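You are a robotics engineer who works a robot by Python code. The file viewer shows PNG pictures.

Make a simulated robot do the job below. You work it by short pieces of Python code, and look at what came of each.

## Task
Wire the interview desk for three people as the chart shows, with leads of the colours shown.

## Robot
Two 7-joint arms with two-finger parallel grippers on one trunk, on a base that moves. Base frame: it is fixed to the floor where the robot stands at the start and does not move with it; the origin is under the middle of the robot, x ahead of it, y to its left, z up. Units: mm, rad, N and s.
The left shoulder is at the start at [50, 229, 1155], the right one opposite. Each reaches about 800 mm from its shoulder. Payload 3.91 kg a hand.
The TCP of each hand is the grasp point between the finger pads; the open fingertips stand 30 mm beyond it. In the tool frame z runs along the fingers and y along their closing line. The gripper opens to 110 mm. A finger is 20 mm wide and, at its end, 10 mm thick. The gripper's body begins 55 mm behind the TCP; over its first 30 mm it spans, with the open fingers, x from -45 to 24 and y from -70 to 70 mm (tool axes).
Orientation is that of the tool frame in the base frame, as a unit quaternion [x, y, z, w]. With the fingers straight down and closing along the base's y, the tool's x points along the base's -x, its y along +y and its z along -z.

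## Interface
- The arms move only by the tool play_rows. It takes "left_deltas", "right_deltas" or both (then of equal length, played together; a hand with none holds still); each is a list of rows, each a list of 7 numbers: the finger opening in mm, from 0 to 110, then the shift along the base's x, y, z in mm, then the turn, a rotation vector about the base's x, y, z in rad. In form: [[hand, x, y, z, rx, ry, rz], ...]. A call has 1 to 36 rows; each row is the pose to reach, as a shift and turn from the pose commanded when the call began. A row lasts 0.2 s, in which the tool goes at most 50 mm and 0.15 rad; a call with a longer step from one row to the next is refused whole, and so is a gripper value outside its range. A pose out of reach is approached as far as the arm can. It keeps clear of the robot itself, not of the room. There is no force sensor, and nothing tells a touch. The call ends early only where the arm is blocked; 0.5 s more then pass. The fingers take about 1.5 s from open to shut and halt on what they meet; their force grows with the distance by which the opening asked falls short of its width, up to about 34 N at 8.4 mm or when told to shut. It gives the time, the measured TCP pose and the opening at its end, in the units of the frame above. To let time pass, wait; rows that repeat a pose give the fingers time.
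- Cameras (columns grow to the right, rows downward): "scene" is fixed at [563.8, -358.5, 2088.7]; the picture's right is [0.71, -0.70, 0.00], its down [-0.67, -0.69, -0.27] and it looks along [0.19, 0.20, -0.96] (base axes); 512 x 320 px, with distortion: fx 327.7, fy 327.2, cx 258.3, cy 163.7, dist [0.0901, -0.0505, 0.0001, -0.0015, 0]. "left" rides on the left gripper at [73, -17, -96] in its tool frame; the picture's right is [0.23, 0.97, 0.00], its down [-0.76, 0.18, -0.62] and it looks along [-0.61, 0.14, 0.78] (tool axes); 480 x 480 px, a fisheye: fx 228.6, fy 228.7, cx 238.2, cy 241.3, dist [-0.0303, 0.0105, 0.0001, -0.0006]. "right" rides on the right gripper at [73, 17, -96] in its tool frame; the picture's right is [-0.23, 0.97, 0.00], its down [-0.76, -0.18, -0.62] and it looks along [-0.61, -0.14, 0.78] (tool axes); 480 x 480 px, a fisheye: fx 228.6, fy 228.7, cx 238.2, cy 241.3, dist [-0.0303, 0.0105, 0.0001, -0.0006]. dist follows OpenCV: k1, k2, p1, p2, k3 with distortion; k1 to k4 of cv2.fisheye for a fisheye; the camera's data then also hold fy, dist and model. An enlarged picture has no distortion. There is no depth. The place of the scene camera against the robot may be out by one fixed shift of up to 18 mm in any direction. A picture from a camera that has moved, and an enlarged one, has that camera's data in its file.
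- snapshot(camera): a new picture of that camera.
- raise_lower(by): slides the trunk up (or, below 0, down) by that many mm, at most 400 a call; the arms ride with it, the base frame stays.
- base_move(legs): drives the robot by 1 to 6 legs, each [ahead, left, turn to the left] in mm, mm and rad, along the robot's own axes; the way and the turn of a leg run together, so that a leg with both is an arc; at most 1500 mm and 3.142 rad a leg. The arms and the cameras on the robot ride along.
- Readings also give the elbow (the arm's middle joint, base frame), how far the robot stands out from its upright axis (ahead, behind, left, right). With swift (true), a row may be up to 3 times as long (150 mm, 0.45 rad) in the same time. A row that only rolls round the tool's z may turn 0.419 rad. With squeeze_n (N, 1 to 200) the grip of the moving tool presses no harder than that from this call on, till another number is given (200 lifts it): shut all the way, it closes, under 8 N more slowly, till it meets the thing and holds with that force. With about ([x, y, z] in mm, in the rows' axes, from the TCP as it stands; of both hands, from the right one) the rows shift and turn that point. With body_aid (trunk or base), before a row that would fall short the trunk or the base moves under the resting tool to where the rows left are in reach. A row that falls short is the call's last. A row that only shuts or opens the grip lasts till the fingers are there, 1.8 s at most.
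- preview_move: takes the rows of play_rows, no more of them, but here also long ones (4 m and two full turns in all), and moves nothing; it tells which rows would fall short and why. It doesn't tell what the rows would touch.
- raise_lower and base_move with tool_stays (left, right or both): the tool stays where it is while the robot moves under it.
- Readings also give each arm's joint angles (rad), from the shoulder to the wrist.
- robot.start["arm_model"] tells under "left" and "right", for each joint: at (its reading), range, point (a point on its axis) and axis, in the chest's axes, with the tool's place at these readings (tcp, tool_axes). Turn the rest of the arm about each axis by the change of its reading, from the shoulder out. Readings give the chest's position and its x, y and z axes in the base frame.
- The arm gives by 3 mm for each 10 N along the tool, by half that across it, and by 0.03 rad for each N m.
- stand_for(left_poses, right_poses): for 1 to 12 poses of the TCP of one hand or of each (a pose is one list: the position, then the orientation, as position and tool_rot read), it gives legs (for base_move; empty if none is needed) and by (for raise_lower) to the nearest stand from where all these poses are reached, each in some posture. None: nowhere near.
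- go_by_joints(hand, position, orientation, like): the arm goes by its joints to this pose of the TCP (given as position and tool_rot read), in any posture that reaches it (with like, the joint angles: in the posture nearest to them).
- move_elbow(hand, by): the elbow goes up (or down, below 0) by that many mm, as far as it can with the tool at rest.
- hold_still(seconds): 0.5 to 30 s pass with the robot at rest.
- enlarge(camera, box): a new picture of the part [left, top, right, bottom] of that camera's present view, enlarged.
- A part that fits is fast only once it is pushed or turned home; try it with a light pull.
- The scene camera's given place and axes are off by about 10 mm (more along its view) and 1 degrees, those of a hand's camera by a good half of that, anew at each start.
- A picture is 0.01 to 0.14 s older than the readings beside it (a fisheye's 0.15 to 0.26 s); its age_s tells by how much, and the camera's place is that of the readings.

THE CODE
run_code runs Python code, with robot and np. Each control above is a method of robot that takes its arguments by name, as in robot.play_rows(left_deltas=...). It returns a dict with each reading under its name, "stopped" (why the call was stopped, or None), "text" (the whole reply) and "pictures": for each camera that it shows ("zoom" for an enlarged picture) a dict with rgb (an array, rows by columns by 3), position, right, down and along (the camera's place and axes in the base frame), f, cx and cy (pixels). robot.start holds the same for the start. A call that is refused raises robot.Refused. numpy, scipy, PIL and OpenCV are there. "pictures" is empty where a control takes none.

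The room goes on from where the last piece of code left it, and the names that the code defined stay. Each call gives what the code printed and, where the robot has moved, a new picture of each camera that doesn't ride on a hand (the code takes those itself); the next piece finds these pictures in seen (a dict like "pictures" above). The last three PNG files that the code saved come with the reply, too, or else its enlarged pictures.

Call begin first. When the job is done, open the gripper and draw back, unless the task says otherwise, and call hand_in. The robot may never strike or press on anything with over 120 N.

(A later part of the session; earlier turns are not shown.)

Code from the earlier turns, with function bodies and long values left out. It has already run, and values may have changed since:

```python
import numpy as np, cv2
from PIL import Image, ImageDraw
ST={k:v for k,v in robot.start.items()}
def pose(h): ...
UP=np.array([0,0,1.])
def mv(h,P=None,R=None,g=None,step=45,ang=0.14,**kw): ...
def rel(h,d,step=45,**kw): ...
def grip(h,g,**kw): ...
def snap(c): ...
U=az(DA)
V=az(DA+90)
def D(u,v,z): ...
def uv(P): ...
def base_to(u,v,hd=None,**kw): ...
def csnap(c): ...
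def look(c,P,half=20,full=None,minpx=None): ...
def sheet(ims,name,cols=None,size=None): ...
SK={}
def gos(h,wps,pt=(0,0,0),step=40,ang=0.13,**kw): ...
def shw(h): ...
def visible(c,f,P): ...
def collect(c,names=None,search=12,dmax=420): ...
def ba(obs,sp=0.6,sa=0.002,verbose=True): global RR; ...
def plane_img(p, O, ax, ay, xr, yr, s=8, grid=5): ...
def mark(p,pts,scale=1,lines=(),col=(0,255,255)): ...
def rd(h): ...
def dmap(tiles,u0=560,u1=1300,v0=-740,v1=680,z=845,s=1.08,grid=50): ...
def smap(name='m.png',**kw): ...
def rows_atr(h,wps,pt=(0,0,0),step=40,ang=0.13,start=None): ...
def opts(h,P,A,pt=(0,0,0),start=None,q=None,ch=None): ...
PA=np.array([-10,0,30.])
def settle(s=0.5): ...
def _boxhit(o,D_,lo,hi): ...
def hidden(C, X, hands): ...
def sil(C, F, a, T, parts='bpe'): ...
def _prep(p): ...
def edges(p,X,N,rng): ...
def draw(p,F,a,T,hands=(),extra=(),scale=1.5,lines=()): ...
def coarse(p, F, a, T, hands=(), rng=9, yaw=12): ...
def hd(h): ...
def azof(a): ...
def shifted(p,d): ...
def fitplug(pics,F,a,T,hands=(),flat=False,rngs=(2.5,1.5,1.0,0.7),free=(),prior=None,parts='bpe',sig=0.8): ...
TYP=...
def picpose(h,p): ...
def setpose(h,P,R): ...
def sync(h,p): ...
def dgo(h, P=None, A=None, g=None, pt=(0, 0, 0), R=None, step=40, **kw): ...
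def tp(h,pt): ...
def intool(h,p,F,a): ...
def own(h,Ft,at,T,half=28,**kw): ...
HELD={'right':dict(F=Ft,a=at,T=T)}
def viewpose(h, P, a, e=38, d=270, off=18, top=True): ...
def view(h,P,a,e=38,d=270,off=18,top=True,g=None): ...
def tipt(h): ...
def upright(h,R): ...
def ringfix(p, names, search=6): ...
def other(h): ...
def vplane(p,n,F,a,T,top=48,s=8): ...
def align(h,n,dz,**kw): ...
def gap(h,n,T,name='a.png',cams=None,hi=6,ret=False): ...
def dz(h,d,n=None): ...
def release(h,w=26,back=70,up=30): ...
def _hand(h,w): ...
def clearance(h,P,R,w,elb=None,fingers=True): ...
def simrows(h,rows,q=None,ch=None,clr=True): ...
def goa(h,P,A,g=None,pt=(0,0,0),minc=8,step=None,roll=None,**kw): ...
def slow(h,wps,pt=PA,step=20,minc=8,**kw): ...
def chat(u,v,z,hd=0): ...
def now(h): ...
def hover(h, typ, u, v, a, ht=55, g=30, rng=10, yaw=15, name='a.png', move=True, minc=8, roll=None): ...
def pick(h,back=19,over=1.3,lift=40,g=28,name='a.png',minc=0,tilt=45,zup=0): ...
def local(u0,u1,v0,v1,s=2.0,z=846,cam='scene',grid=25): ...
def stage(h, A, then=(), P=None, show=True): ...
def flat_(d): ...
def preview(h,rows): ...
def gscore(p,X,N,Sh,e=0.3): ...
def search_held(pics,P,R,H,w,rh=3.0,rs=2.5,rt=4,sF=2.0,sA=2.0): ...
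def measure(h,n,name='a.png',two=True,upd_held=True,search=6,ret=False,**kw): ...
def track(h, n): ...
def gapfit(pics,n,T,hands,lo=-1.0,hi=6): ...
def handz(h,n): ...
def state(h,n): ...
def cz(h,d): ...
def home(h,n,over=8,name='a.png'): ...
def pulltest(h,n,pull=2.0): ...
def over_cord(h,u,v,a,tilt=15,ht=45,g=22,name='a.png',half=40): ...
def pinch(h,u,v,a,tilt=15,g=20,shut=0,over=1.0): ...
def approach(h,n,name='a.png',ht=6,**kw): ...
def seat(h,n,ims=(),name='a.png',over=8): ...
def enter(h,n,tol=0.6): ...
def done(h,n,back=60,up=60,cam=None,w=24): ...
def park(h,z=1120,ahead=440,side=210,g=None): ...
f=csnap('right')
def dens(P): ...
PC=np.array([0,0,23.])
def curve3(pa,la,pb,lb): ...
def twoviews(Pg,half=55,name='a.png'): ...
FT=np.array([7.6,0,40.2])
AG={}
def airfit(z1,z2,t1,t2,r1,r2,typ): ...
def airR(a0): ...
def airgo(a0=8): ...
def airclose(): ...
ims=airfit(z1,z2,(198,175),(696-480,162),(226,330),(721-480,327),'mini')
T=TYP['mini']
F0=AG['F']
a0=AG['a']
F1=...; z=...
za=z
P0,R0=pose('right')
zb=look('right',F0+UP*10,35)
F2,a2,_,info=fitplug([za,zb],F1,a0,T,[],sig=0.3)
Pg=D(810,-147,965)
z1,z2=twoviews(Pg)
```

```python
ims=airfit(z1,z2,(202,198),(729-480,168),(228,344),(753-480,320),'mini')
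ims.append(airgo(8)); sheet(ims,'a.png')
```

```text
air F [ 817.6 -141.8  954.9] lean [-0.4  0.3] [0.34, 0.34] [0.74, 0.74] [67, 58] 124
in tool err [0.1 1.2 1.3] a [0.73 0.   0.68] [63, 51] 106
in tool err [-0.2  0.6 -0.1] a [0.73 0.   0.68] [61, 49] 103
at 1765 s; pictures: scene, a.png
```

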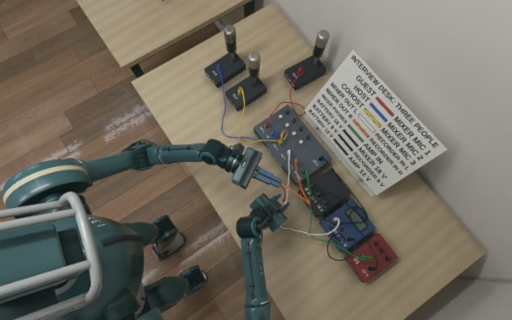

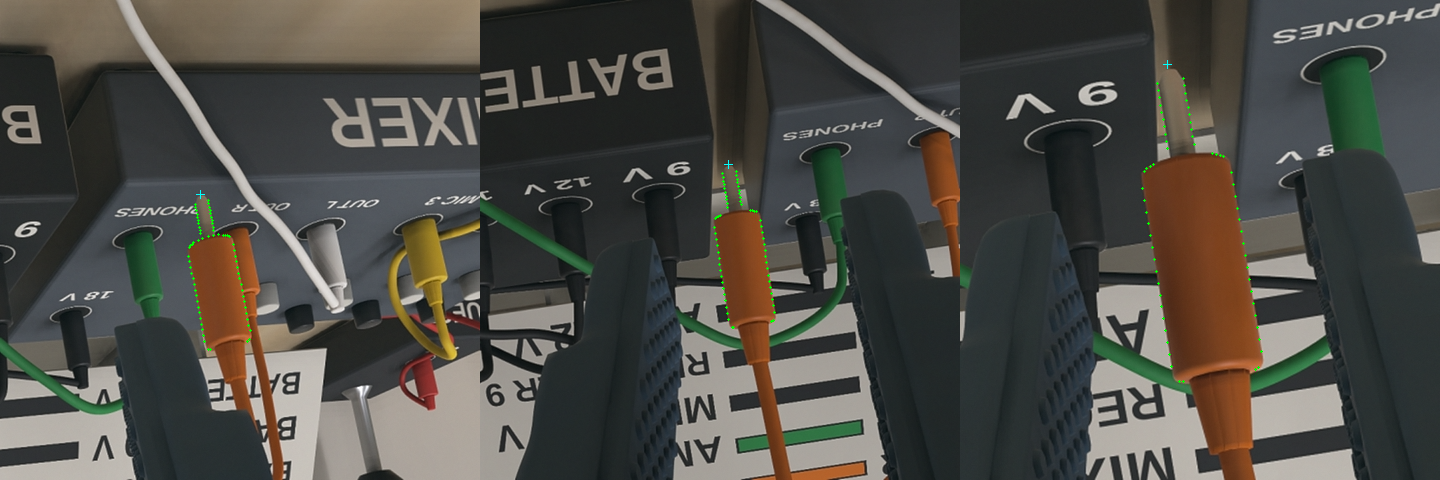

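```python
AG['at']=np.array([.715,0,.70]); im=airclose()
slow('right',[((835,-230,1030),(5,45,180))],step=10)
slow('left',[((880,-140,1130),(-60,80,0))],pt=PC,step=10); settle()
grip('left',30); settle(); rel('left',D(-50,90,10),step=20); settle(1); shw('left')
fl=csnap('left'); zl=look('left',D(900,-170,980),170,fl)
sheet([im,zl],'a.png',size=700); local(700,1100,-500,100,1.6,grid=50).save('m.png')
```

```text
width 10.3
in hand [ 7.6  0.  40.3] [0.  0.2 0.  0.  0. ] 58
left uvz [ 820.1  -31.8 1144.1] atr [-59.9  80.3  -0.3] g 30.4 q [0.742, 0.3, -0.539, 1.676, 1.189, -0.815, 2.724] elb [ 516.  283. 1027.]
at 1775 s; pictures: scene, a.png, m.png
```

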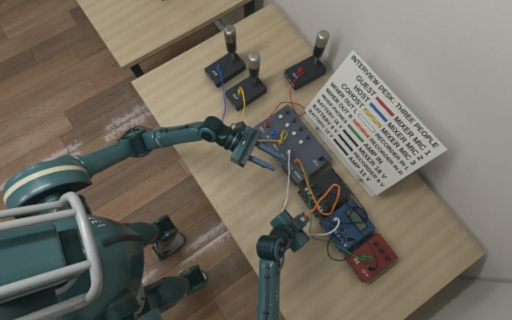

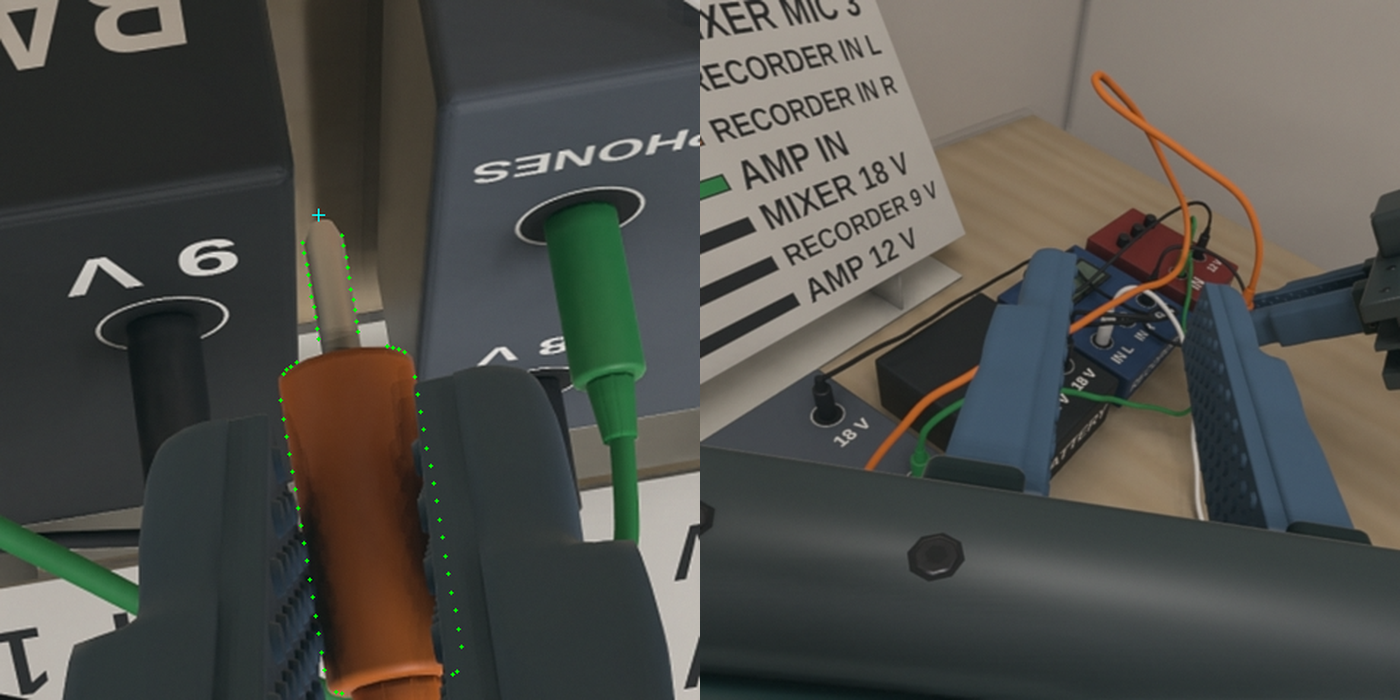

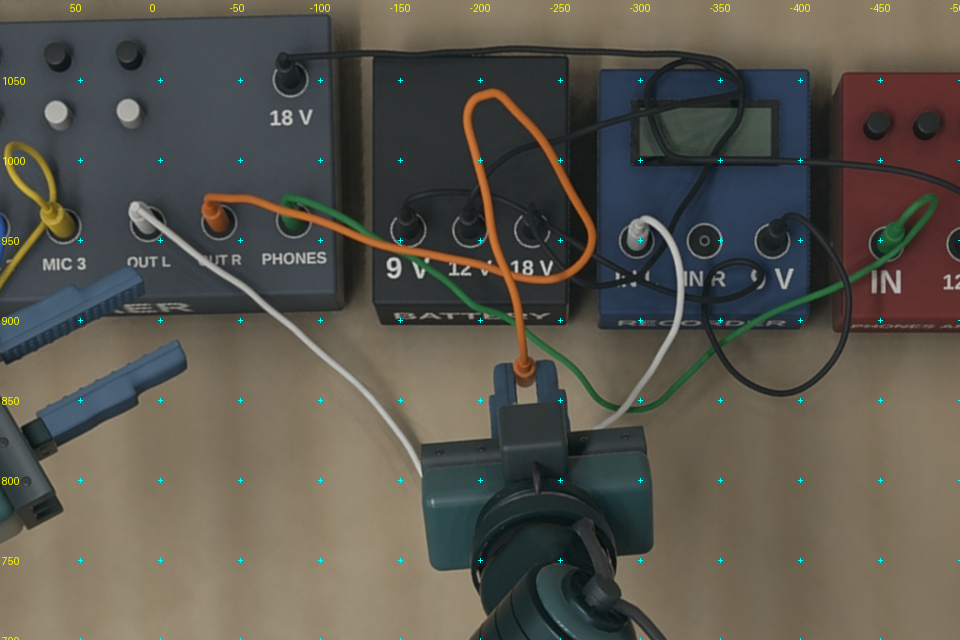

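```python
n='INR'; h='right'
goa('left',D(790,-20,1100),(-60,75,0),g=20,step=25)
goa(h,D(880,-300,1060),(0,45,180),pt=PA,step=12)
base_to(320,-140,tool_stays='both')
goa(h,SK[n]+UP*165,(0,45,180),pt=PA,step=10)
view('left',SK[n]+UP*15,-50,42,300,g=20); shw('left'); print(now('left'))
goa(h,SK[n]+UP*85,(0,45,180),pt=tipt(h),step=10); settle(); shw(h); print(now(h))
zl=look('left',SK[n]+UP*40,120); zr=look('right',SK[n]+UP*30,75)
sheet([zl,Image.fromarray(zr['rgb']).rotate(180)],'a.png',size=720)
```

```text
base at [ 322.12 -142.86 1237.3 ] [291.2, -196.0, -0.192]
left uvz [ 822.2 -224.2  996.2] atr [-50.   68.3   0. ] g 20.4 q [0.258, -0.077, -0.487, 1.792, 0.454, -0.922, 2.768] elb [470.  50. 944.]
[(90, 'batt'), (92, 'desk'), (109, 'rec')]
right uvz [ 917.5 -336.5 1015.7] atr [ -0.1  44.7 179.9] g 10.3 q [1.012, 0.677, -1.094, 1.731, 0.543, -1.244, 0.953] elb [ 584. -558. 1108.]
[(104, 'rec'), (111, 'batt'), (125, 'amp')]
at 1788 s; pictures: scene, a.png
```

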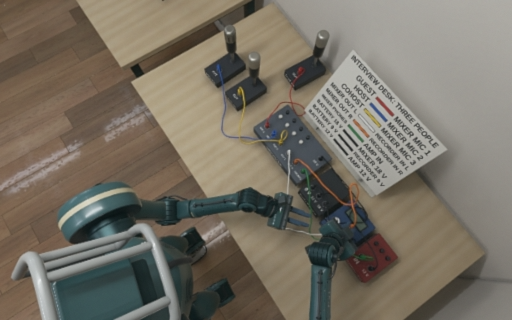

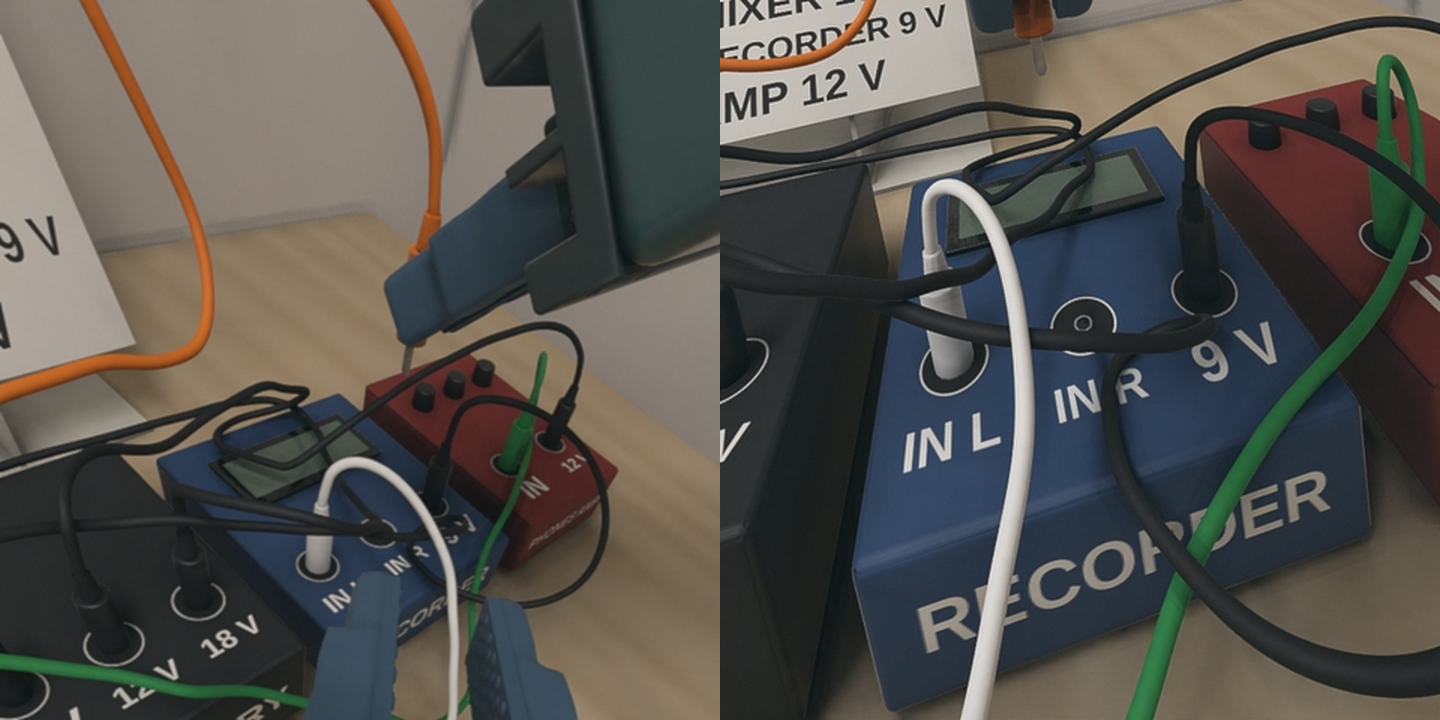

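```python
dgo(h,SK[n]+UP*60-V*8+U*3,(0,45,180),pt=tipt(h),step=6)
dgo(h,SK[n]+UP*9-V*8+U*3,(0,45,180),pt=tipt(h),step=5)
dgo(h,SK[n]+UP*9,(0,45,180),pt=tipt(h),step=3); settle()
zl=look('left',SK[n]+UP*25,60); zr=look('right',SK[n]+UP*20,50)
sheet([zl,Image.fromarray(zr['rgb']).rotate(180)],'a.png',size=720)
```

```text
at 1794 s; pictures: scene, a.png
```

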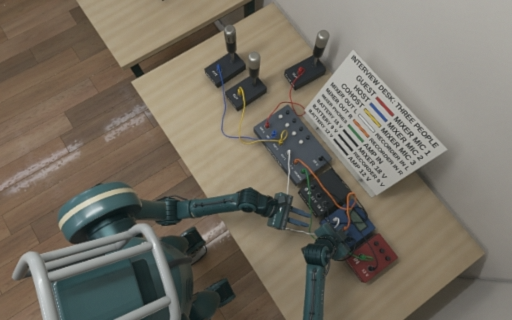

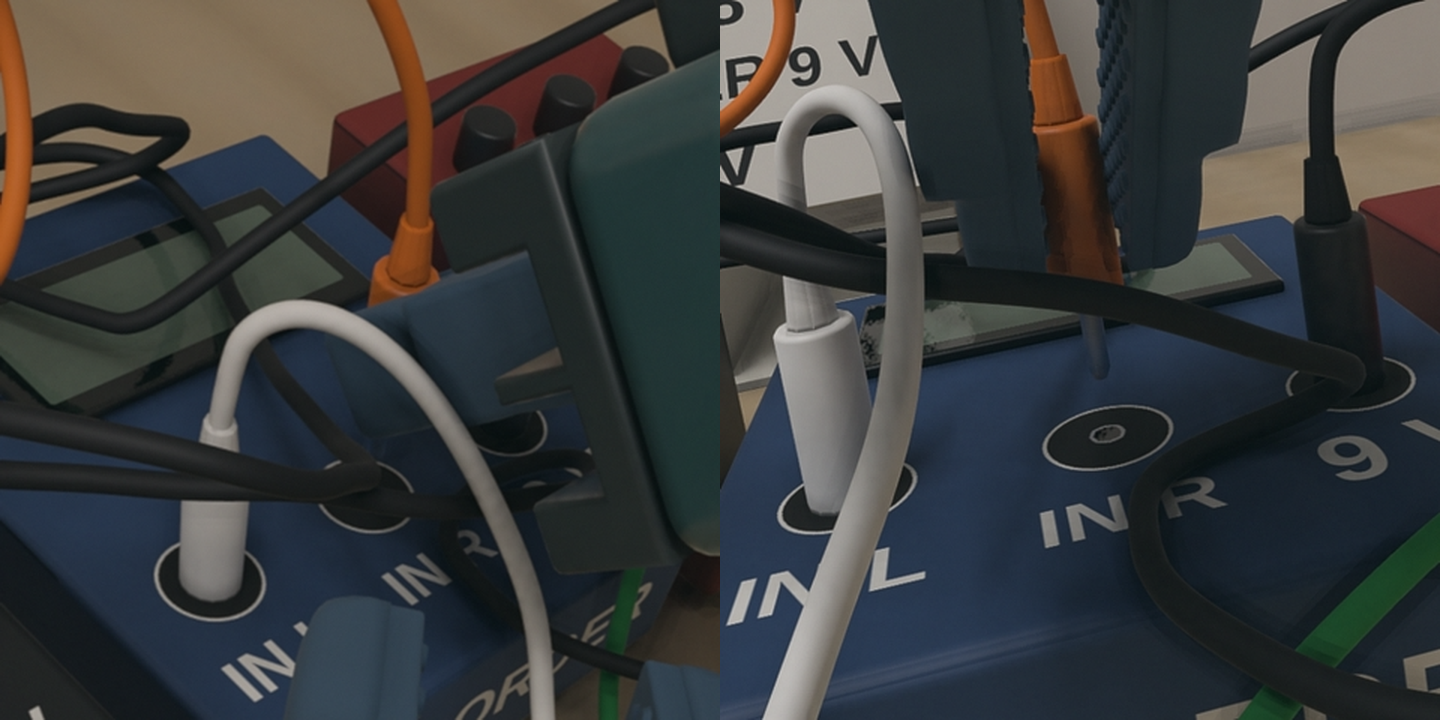

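```python
H=HELD[h]; H['F']=np.array([6.8,0,41.7]); H['a']=np.array([.7071,0,.7071])
def side(n,refs,nn=3):
    H=HELD[h]; zr=look(h,SK[n]+UP*22,32); P,R=picpose(h,zr); zr,d,rs=ringfix(zr,[n]); P=P+d; print(d.round(1),rs)
    F=P+R@H['F']; a=R@H['a']; print('model tip',uv(F+a*14-SK[n]).round(2))
    zl=look('left',SK[n]+UP*22+V*12,42); zl,d2,rs2=ringfix(zl,refs); print(d2,rs2)
    return [vplane(zr,n,F,a,H['T'],top=70,s=10),vplane(zl,n,F,a,H['T'],top=80,s=10)],zr,zl,P,R
ims,zr,zl,P,R=side(n,['INL']); sheet(ims,'a.png')
```

```text
[-0.7  0.3 -0.2] [('INR', 90, 0.02)]
model tip [ 0.44 -0.33  9.11]
[ 0.63  1.53 -1.48] [('INL', 67, 0.01)]
at 1794 s; pictures: a.png
```

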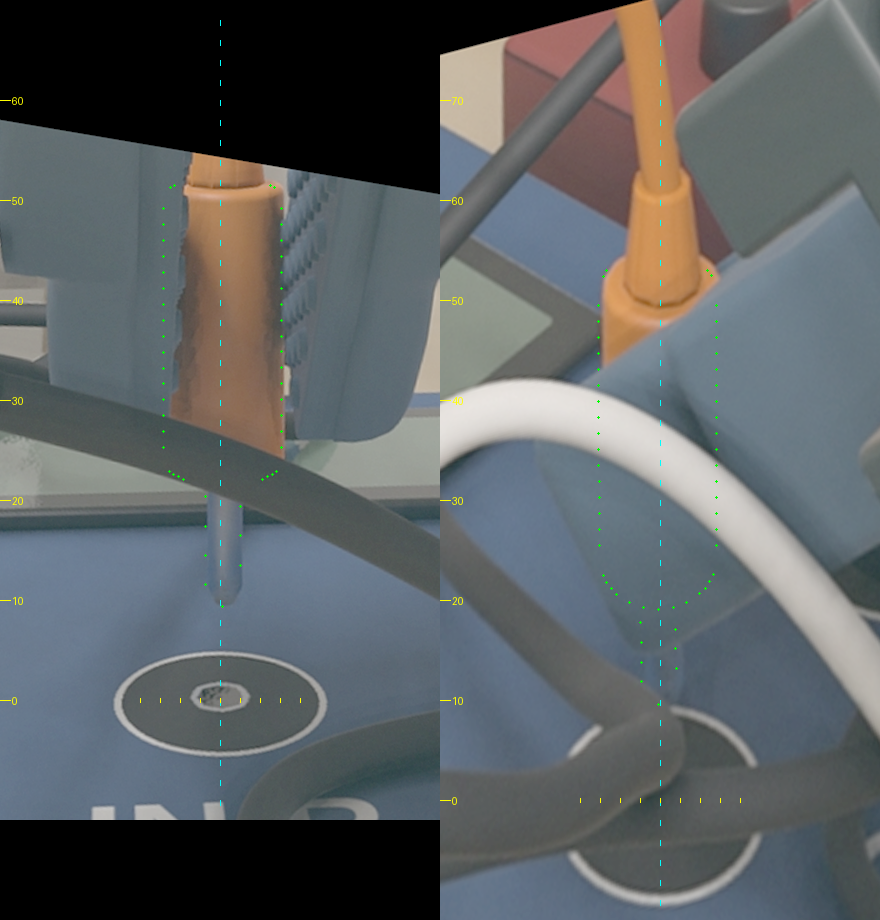

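```python
H['F']=np.array([7.0,0.2,41.5])
ok=seat(h,n,[],name='a.png')
zl=look('left',SK[n]+UP*20,50); zr=look('right',SK[n]+UP*20,45)
sheet([zl,Image.fromarray(zr['rgb']).rotate(180)],'b.png',size=650)
```

```text
INR tip [ 2.1  -0.45  3.96] lean [0.4 0. ] Ft [ 7.  -0.1 41.5] h,s,y,th,ph [ 0.   0.  -0.1  0.   0. ] 49 [(array([-0.7,  0.2,  0.5]), [('INR', 90, 0.02)])]
INR tip [ 0.17 -0.97  2.74] lean [0.5 0.1] Ft [ 7.1 -0.1 41.6] h,s,y,th,ph [ 0.   0.1 -0.1  0.   0. ] 51 [(array([-0. ,  2. , -0.3]), [('INR', 86, 0.02)])]
INR tip [ 0.2  -0.97  2.89] lean [0.5 0.1] Ft [ 7.  -0.2 41.5] h,s,y,th,ph [ 0.   0.  -0.2  0.   0. ] 51 [(array([ 0. ,  2. , -0.4]), [('INR', 86, 0.02)])]
INR tip [ 0.19 -0.94  2.78] lean [0.5 0.1] Ft [ 7.1 -0.2 41.6] h,s,y,th,ph [ 0.   0.1 -0.2  0.   0. ] 50 [(array([ 0. ,  2.1, -0.4]), [('INR', 86, 0.02)])]
INR tip [ 0.28  0.07 -3.96] lean [ 0.7 -0. ] Ft [ 6.8 -0.1 41.3] h,s,y,th,ph [ 0.  -0.2 -0.1  0.   0. ] 52 [(array([ 0.2, -0.9, -0.9]), [('INR', 85, 0.01)])]
entered -4.0
INR cmd -5.0 hand -0.4 gap -0.05
INR cmd -8.0 hand -0.3 gap -0.05
INR cmd 1.7 hand -0.5 gap -0.1
pull ok True
at 1806 s; pictures: scene, a.png, b.png
```

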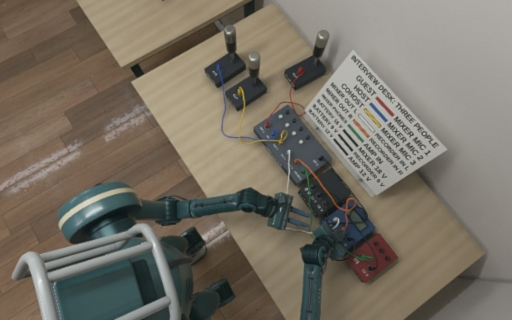

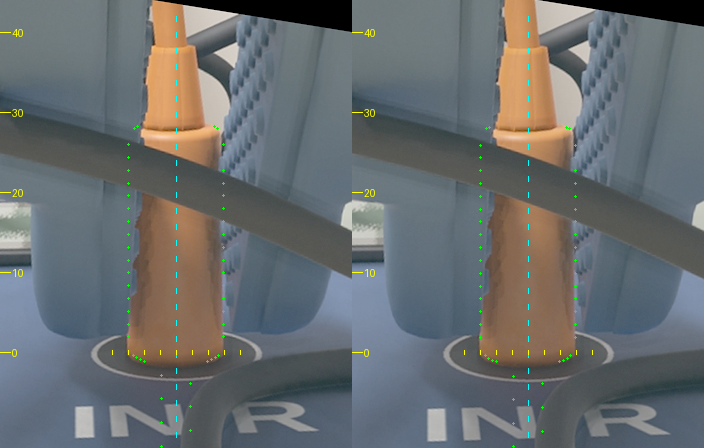

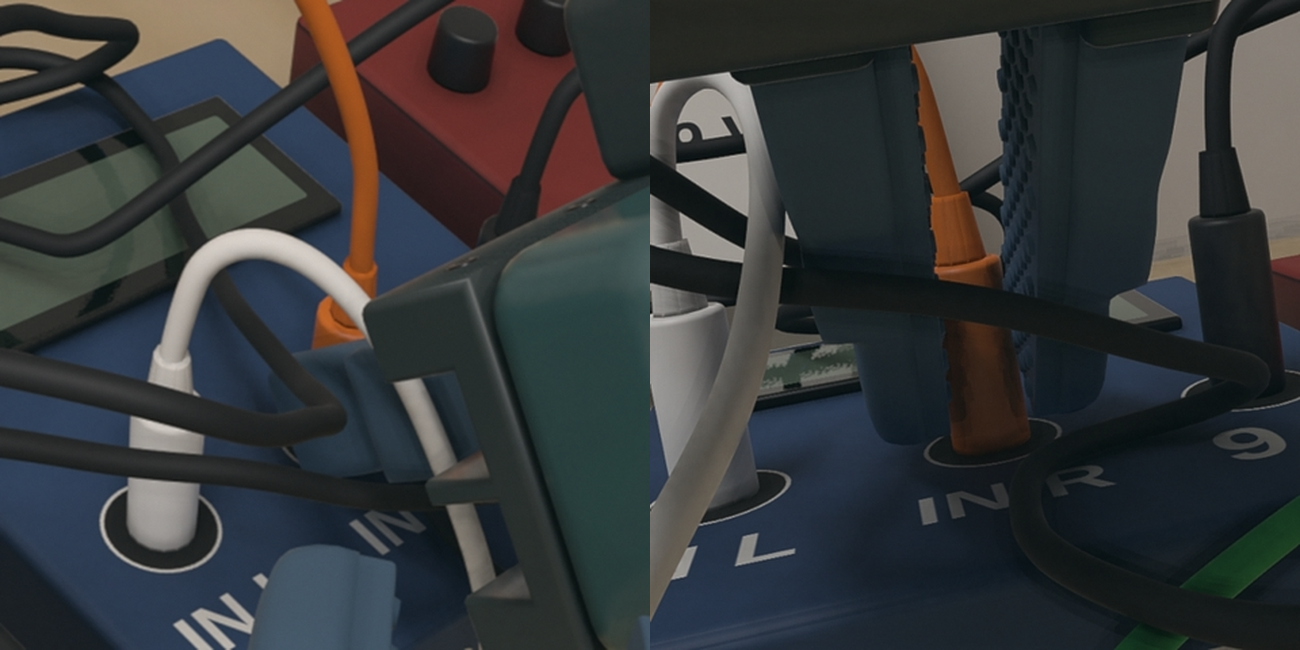

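```python
grip(h,18); P,R=pose(h); mv(h,P-R[:,2]*80,R,step=10); HELD.pop(h,None); settle()
zl=look('left',D(880,-350,930),150)
z=look(h,SK[n]+UP*15,30); z,d,rs=ringfix(z,[n]); print(gapfit([z],n,TYP['mini'],[]),d,rs)
sheet([zl,vplane(z,n,SK[n],-UP,TYP['mini'],top=50)],'a.png',size=700)
```

```text
(0.0, [0.0]) [-0.22  0.25  1.34] [('INR', 70, 0.01)]
at 1810 s; pictures: scene, a.png
```

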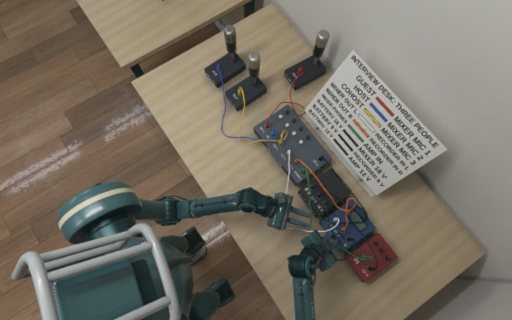

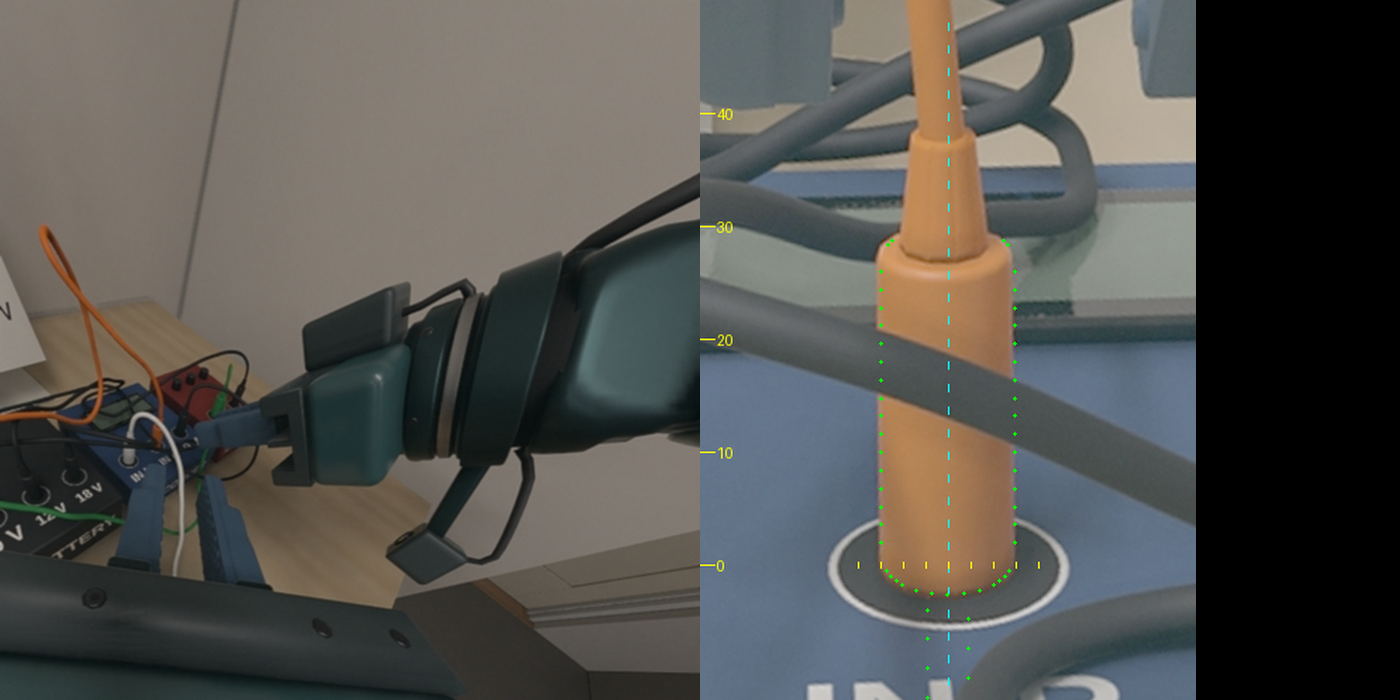

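```python
rel('right',D(-30,0,50),step=20)
goa('left',D(780,120,1100),(-45,65,0),step=35)
base_to(230,-140,tool_stays='both')
KIND=dict(MIC1='big',MIC2='big',MIC3='big',HOST='big',COHOST='big',GUEST='big',OUTL='mini',OUTR='mini',PHONES='mini',INL='mini',INR='mini',AIN='mini',M18='dc',B9='dc',B12='dc',B18='dc',R9='dc',A12='dc')
print({k:uv(v).round().tolist() for k,v in SK.items()})
FIN={}
def check(c,names):
    settle(); f=csnap(c); out=[]
    for n in names:
        z=look(c,SK[n]+UP*16,30,f); z,d,rs=ringfix(z,[n]); T=TYP[KIND[n]]; g=gapfit([z],n,T,[])[0]
        im=vplane(z,n,SK[n],-UP,T,top=46,s=6); ImageDraw.Draw(im).text((150,4),n,fill=(255,255,0)); out.append(im); FIN[n]=(g,im)
        print(n,'gap',g,None if d is None else uv(d).round(1),rs)
    return out
ims=[]
for names,v in [(['A12','AIN','R9'],-450),(['INR','INL','B18'],-290),(['B12','B9','M18'],-150)]:
    view('right',D(942,v,905),0,27,265,off=10,top=False,g=60); print(now('right')); ims+=check('right',names)
sheet(ims,'a.png',cols=5)
```

```text
base at [ 231.25 -139.07 1238.  ] [203.2, -174.0, -0.192]
{'HOST': [927.0, 451.0, 880.0], 'COHOST': [939.0, 316.0, 880.0], 'GUEST': [1192.0, 257.0, 880.0], 'MIC1': [945.0, 136.0, 889.0], 'MIC2': [946.0, 93.0, 889.0], 'MIC3': [947.0, 50.0, 889.0], 'OUTL': [948.0, -1.0, 889.0], 'OUTR': [949.0, -44.0, 889.0], 'PHONES': [950.0, -89.0, 889.0], 'M18': [1036.0, -87.0, 889.0], 'B9': [942.0, -159.0, 899.0], 'B12': [942.0, -196.0, 899.0], 'B18': [942.0, -233.0, 899.0], 'INL': [940.0, -296.0, 884.0], 'INR': [940.0, -337.0, 884.0], 'R9': [940.0, -378.0, 884.0], 'AIN': [938.0, -448.0, 884.0], 'A12': [938.0, -495.0, 884.0]}
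[(94, 'amp'), (97, 'rec'), (130, 'rwall')]
A12 gap -0.45 [-0.1 -0.4 -0.6] [('A12', 69, 0.02)]
AIN gap 0.05 [-0.6 -0.3 -0.2] [('AIN', 56, 0.02)]
R9 gap -0.3 [ 0.5  0.2 -1. ] [('R9', 40, 0.04)]
[(83, 'batt'), (92, 'rec'), (119, 'amp')]
INR gap 0.0 [-0.9  0.3  0.3] [('INR', 69, 0.02)]
INL gap -0.05 [-0.6  0.1  0.1] [('INL', 68, 0.01)]
B18 gap -0.55 [-1.1  0.1  0.5] [('B18', 58, 0.02)]
[(81, 'batt'), (92, 'mixer'), (110, 'rec')]
B12 gap -0.25 [0.8 0.2 1.3] [('B12', 68, 0.03)]
B9 gap -0.3 [0.3 0.3 1.7] [('B9', 68, 0.02)]
M18 gap 2.1 None []
at 1822 s; pictures: scene, a.png
```

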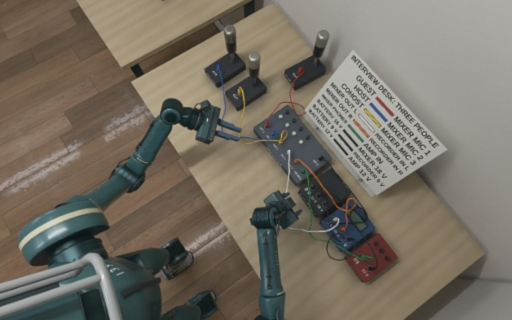

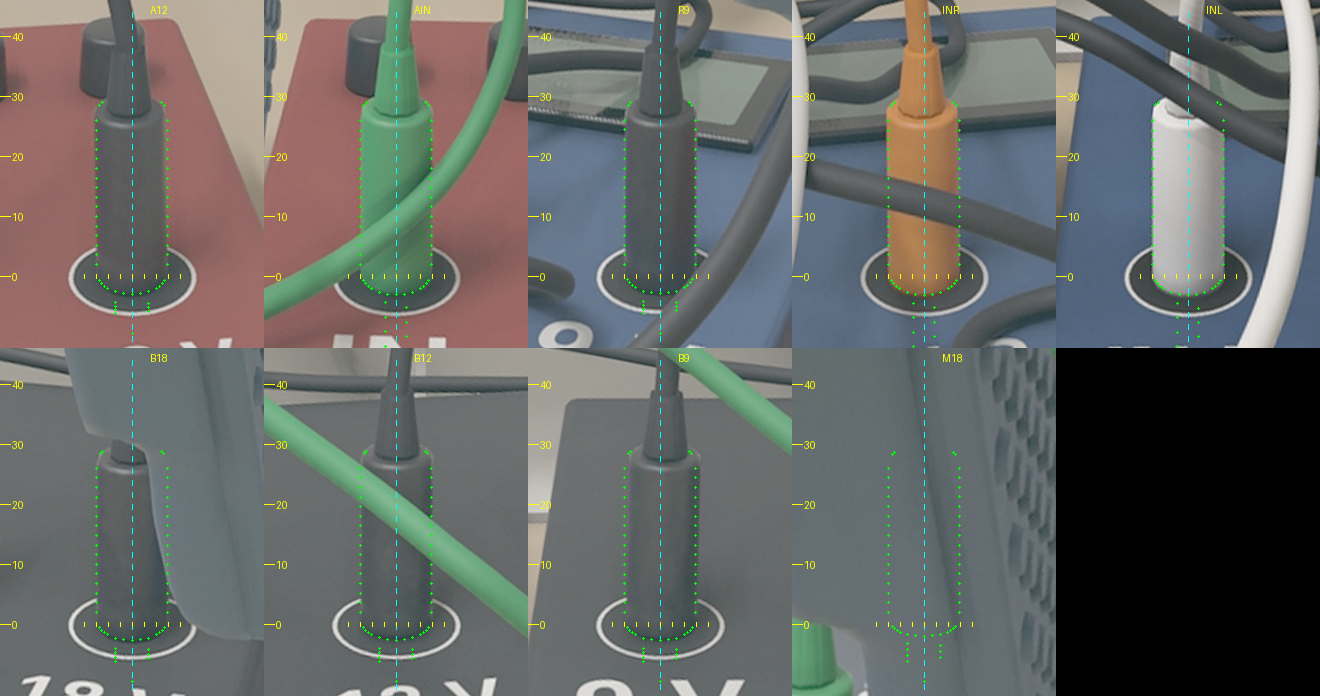

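```python
ims=[]
goa('left',D(700,230,1120),(-20,60,0),step=35)
view('right',D(975,-65,905),0,30,290,off=8,top=False,g=100); print(now('right')); ims+=check('right',['M18','PHONES','OUTR','OUTL'])
base_to(230,130)
view('right',D(946,93,905),0,27,275,off=8,top=False,g=100); print(now('right')); ims+=check('right',['MIC3','MIC2','MIC1'])
sheet(ims,'a.png',cols=4); shw('left')
```

```text
[(89, 'batt'), (99, 'mixer'), (162, 'rec')]
M18 gap -0.4 [ 2.8 -0.1 -2.8] [('M18', 45, 0.05)]
PHONES gap -0.05 [ 0.3 -0.1 -1.4] [('PHONES', 70, 0.03)]
OUTR gap 0.2 [ 0.3  0.1 -1.5] [('OUTR', 49, 0.03)]
OUTL gap -0.05 [ 0.   0.1 -1.2] [('OUTL', 66, 0.02)]
base at [ 228.93  128.74 1236.8 ] [244.8, 83.9, -0.195]
[(96, 'mixer'), (160, 'cohostb'), (169, 'desk')]
MIC3 gap -0.1 [ 0.7 -0.2  0.3] [('MIC3', 53, 0.02)]
MIC2 gap -0.1 [ 0.8 -0.2  0.1] [('MIC2', 54, 0.03)]
MIC1 gap 0.05 [ 0.8 -0.1  0.1] [('MIC1', 64, 0.03)]
left uvz [ 696.8  495.8 1121.1] atr [-20.1  60.1   0.3] g 20.4 q [0.206, 0.515, 0.524, 2.152, 0.998, -1.539, 2.861] elb [361. 513. 978.]
at 1830 s; pictures: scene, a.png
```

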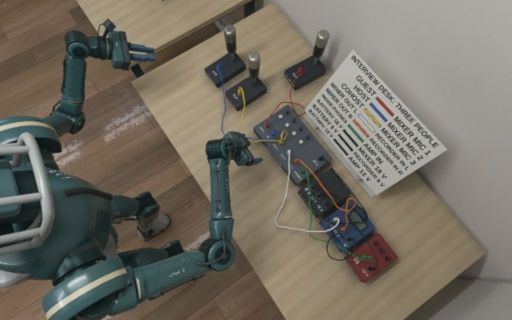

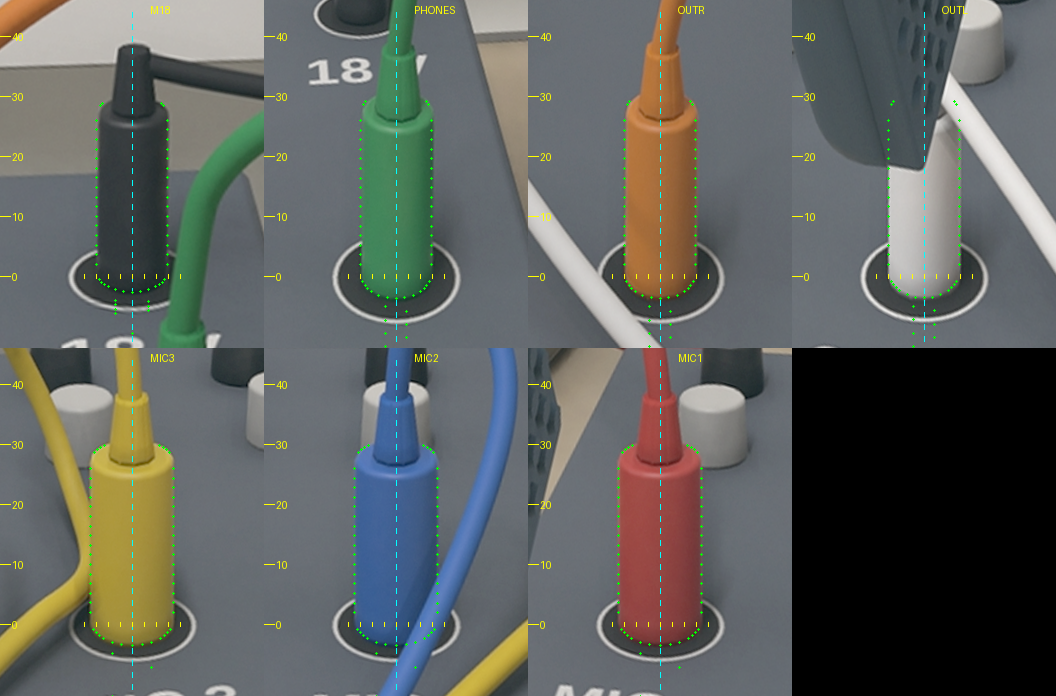

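```python
ims=[]
goa('right',D(760,-50,1090),(15,50,180),step=30)
view('left',D(933,385,900),0,36,330,off=18,g=60); print(now('left')); ims+=check('left',['HOST','COHOST'])
goa('left',D(720,450,1100),(-15,60,0),step=35)
view('right',SK['GUEST']+UP*15,20,25,480,off=8,top=False,g=100); print(now('right')); ims+=check('right',['GUEST'])
sheet(ims,'a.png',cols=3,size=560)
```

```text
[(128, 'desk'), (153, 'hostb'), (163, 'cohostb')]
HOST gap 0.25 [-0.1  0.9 -1.2] [('HOST', 68, 0.02)]
COHOST gap -0.45 [-0.3  0.7 -1.2] [('COHOST', 68, 0.02)]
[(139, 'cohost'), (144, 'knobs'), (144, 'mixer')]
GUEST gap 0.2 [ 0.9  1.3 -0.7] [('GUEST', 38, 0.04)]
at 1847 s; pictures: scene, a.png
```

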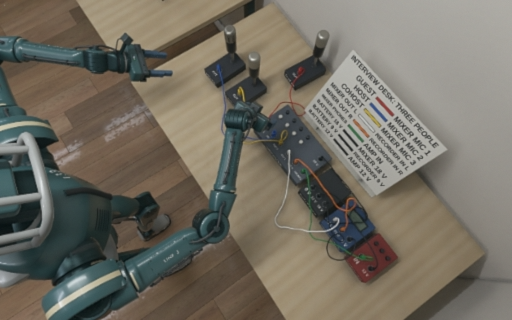

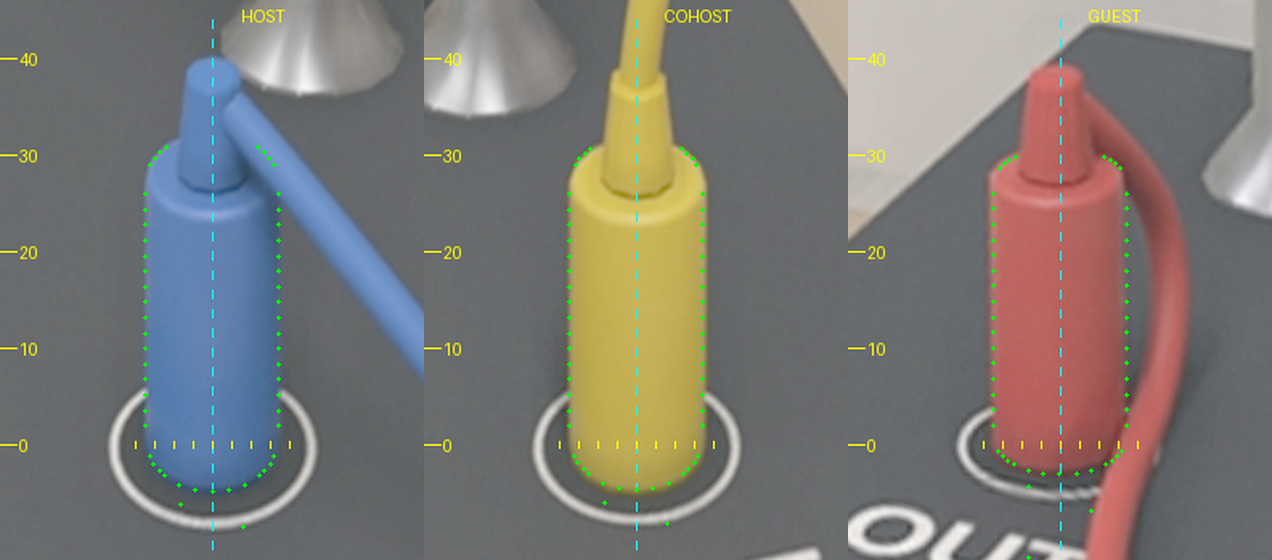

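```python
goa('right',D(720,-90,1110),(10,55,180),g=110,step=35)
goa('left',D(720,380,1110),(-10,60,0),g=110,step=35)
base_to(20,60); settle(2); shw('left'); shw('right')
local(580,1320,-700,640,1.15,grid=0).save('m.png')
f=csnap('left'); z=look('left',D(1170,-60,1010),260,f); Image.fromarray(z['rgb']).resize((900,900),Image.LANCZOS).save('a.png')
```

```text
base at [  22.49   61.32 1238.1 ] [34.7, 61.3, -0.19]
left uvz [ 513.5  312.3 1109.2] atr [-10.2  60.   -0.1] g 110.0 q [0.939, 1.297, -1.012, 2.32, 0.55, -0.986, -2.072] elb [ 170.  583. 1185.]
right uvz [ 513.  -158.9 1108.8] atr [  9.7  54.8 180.1] g 110.2 q [0.93, 1.044, -0.913, 2.271, 0.632, -1.225, 0.944] elb [ 202. -430. 1145.]
Traceback (most recent call last):
  File "code246", line 4, in <module>
    local(580,1320,-700,640,1.15,grid=0).save('m.png')
    ~~~~~^^^^^^^^^^^^^^^^^^^^^^^^^^^^^^^
  File "code49", line 47, in local
    return dmap(T,u0,u1,v0,v1,z,s,grid)
ZeroDivisionError: division by zero
at 1854 s; pictures: scene, 3655_zoom.png, 3656_zoom.png, 3657_zoom.png
```

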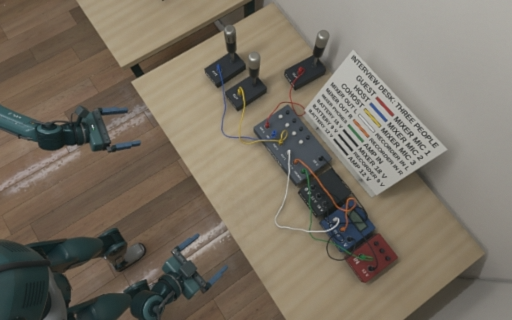

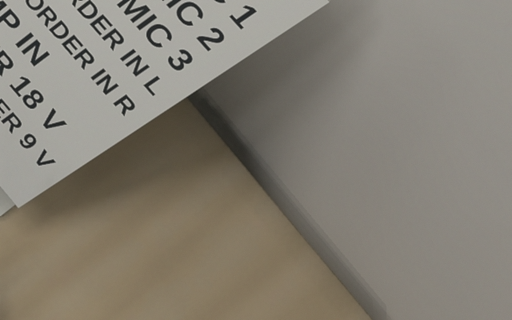

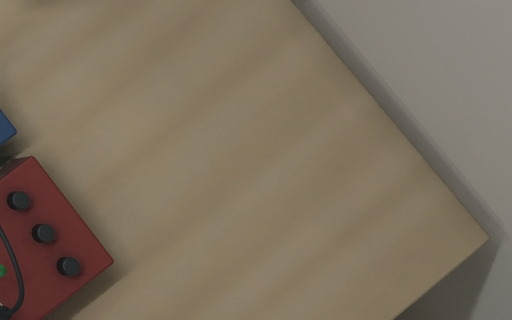

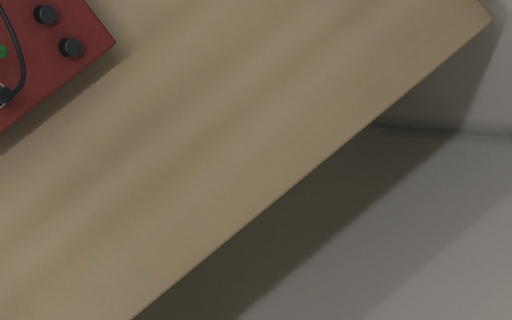

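```python
local(700,1340,-600,560,1.35,grid=200).save('m.png')
f=csnap('left'); z=look('left',D(1170,-60,1010),240,f); Image.fromarray(z['rgb']).resize((800,800),Image.LANCZOS).save('a.png')
s0=robot.start['pictures'].get('scene'); s1=snap('scene')
if s0 is not None: sheet([s0,s1],'b.png',size=500)
```

```text
at 1854 s; pictures: m.png, a.png, b.png
```

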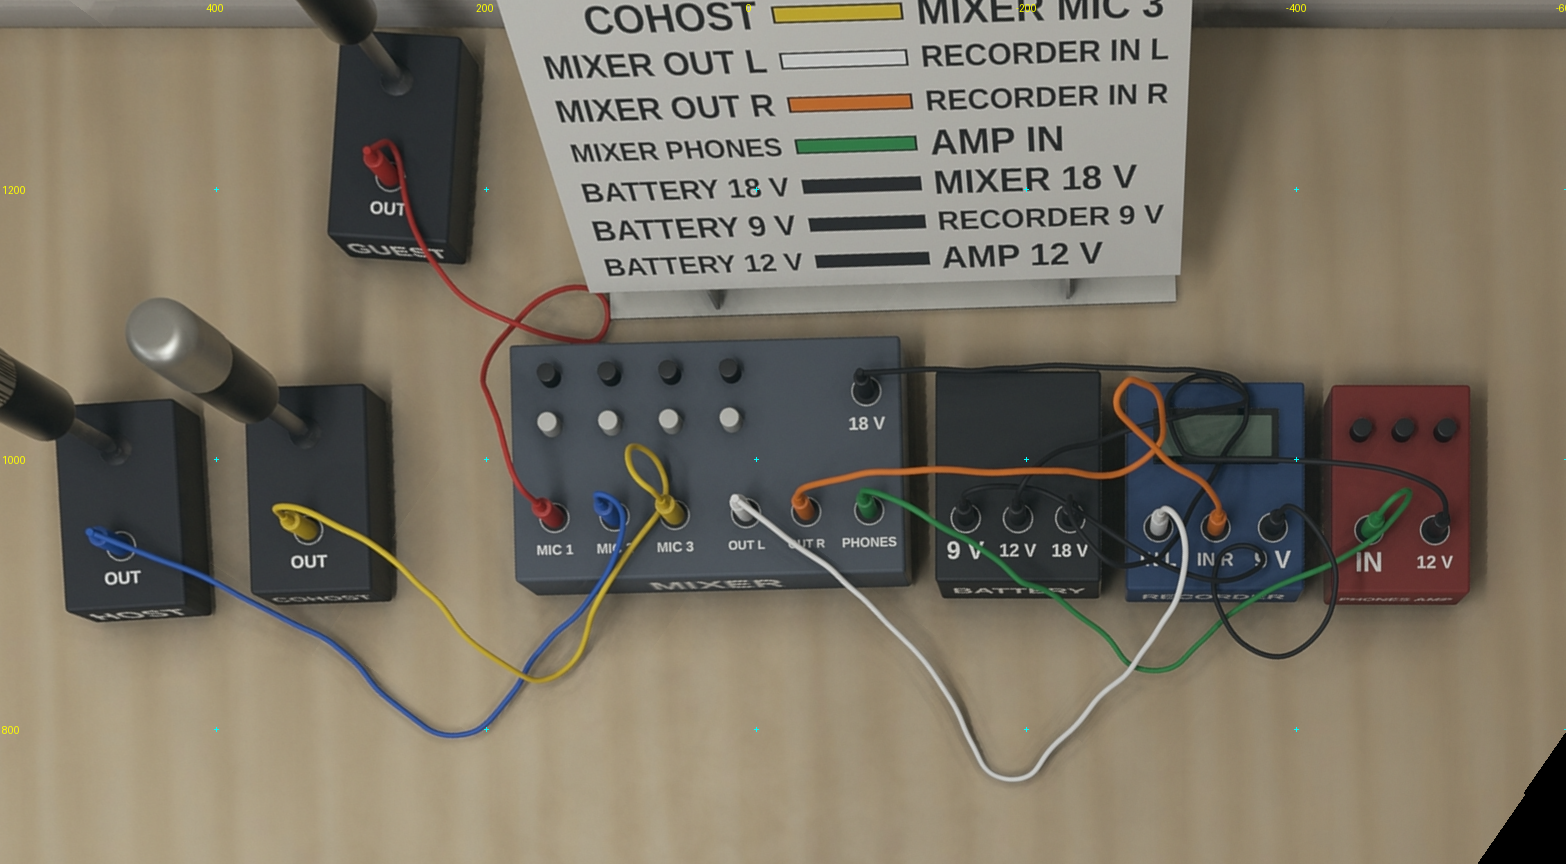

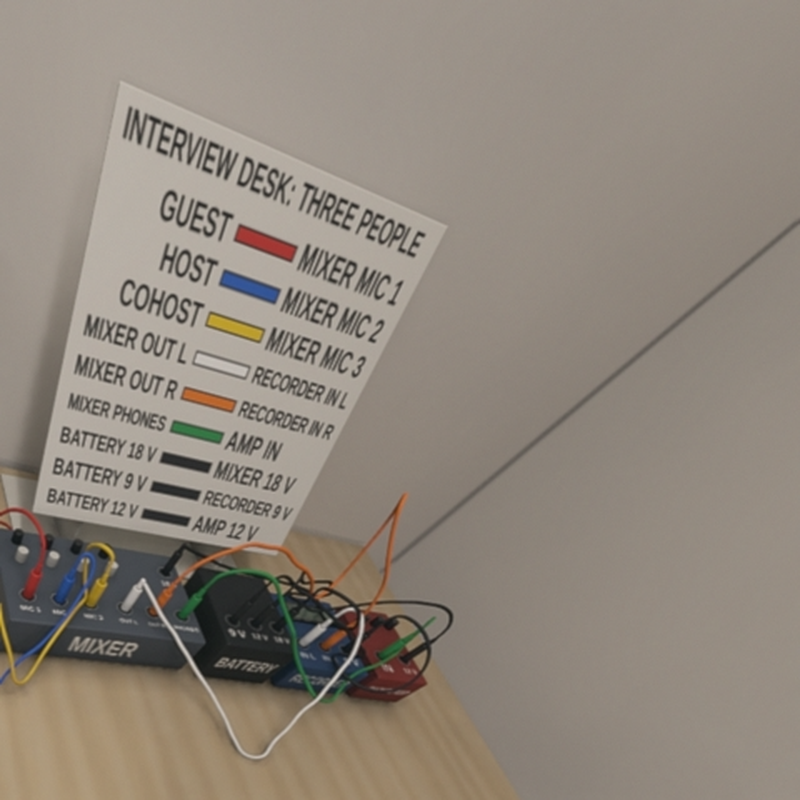

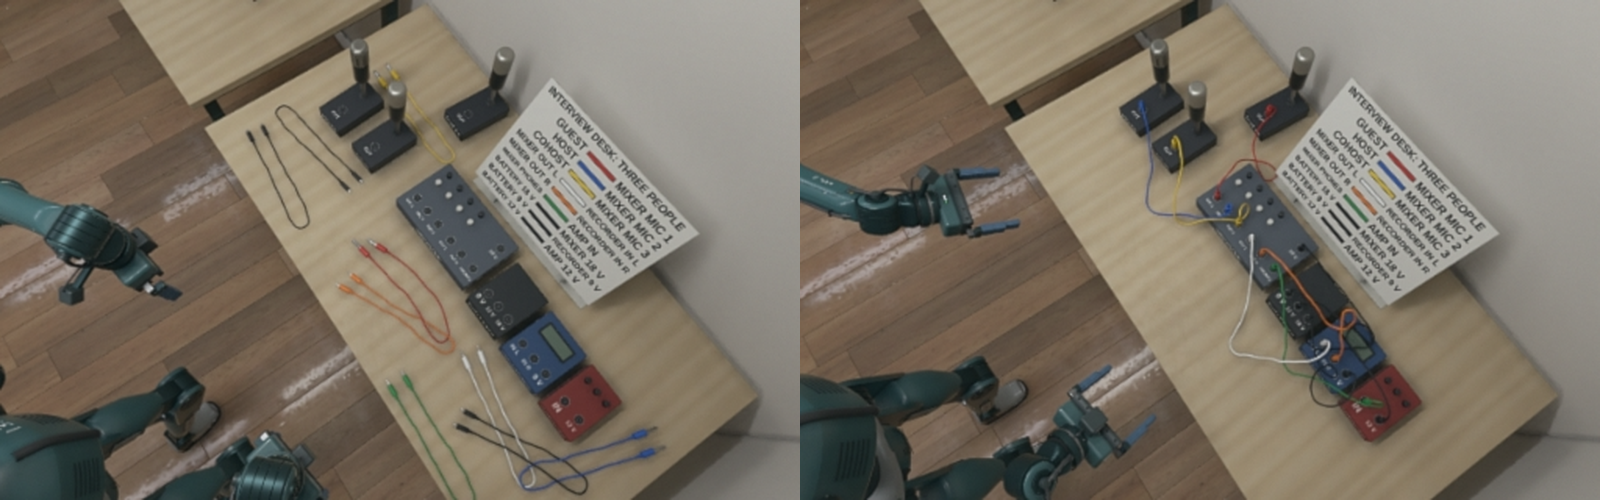

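Request:
hand_in()

```text
Handed in.
```

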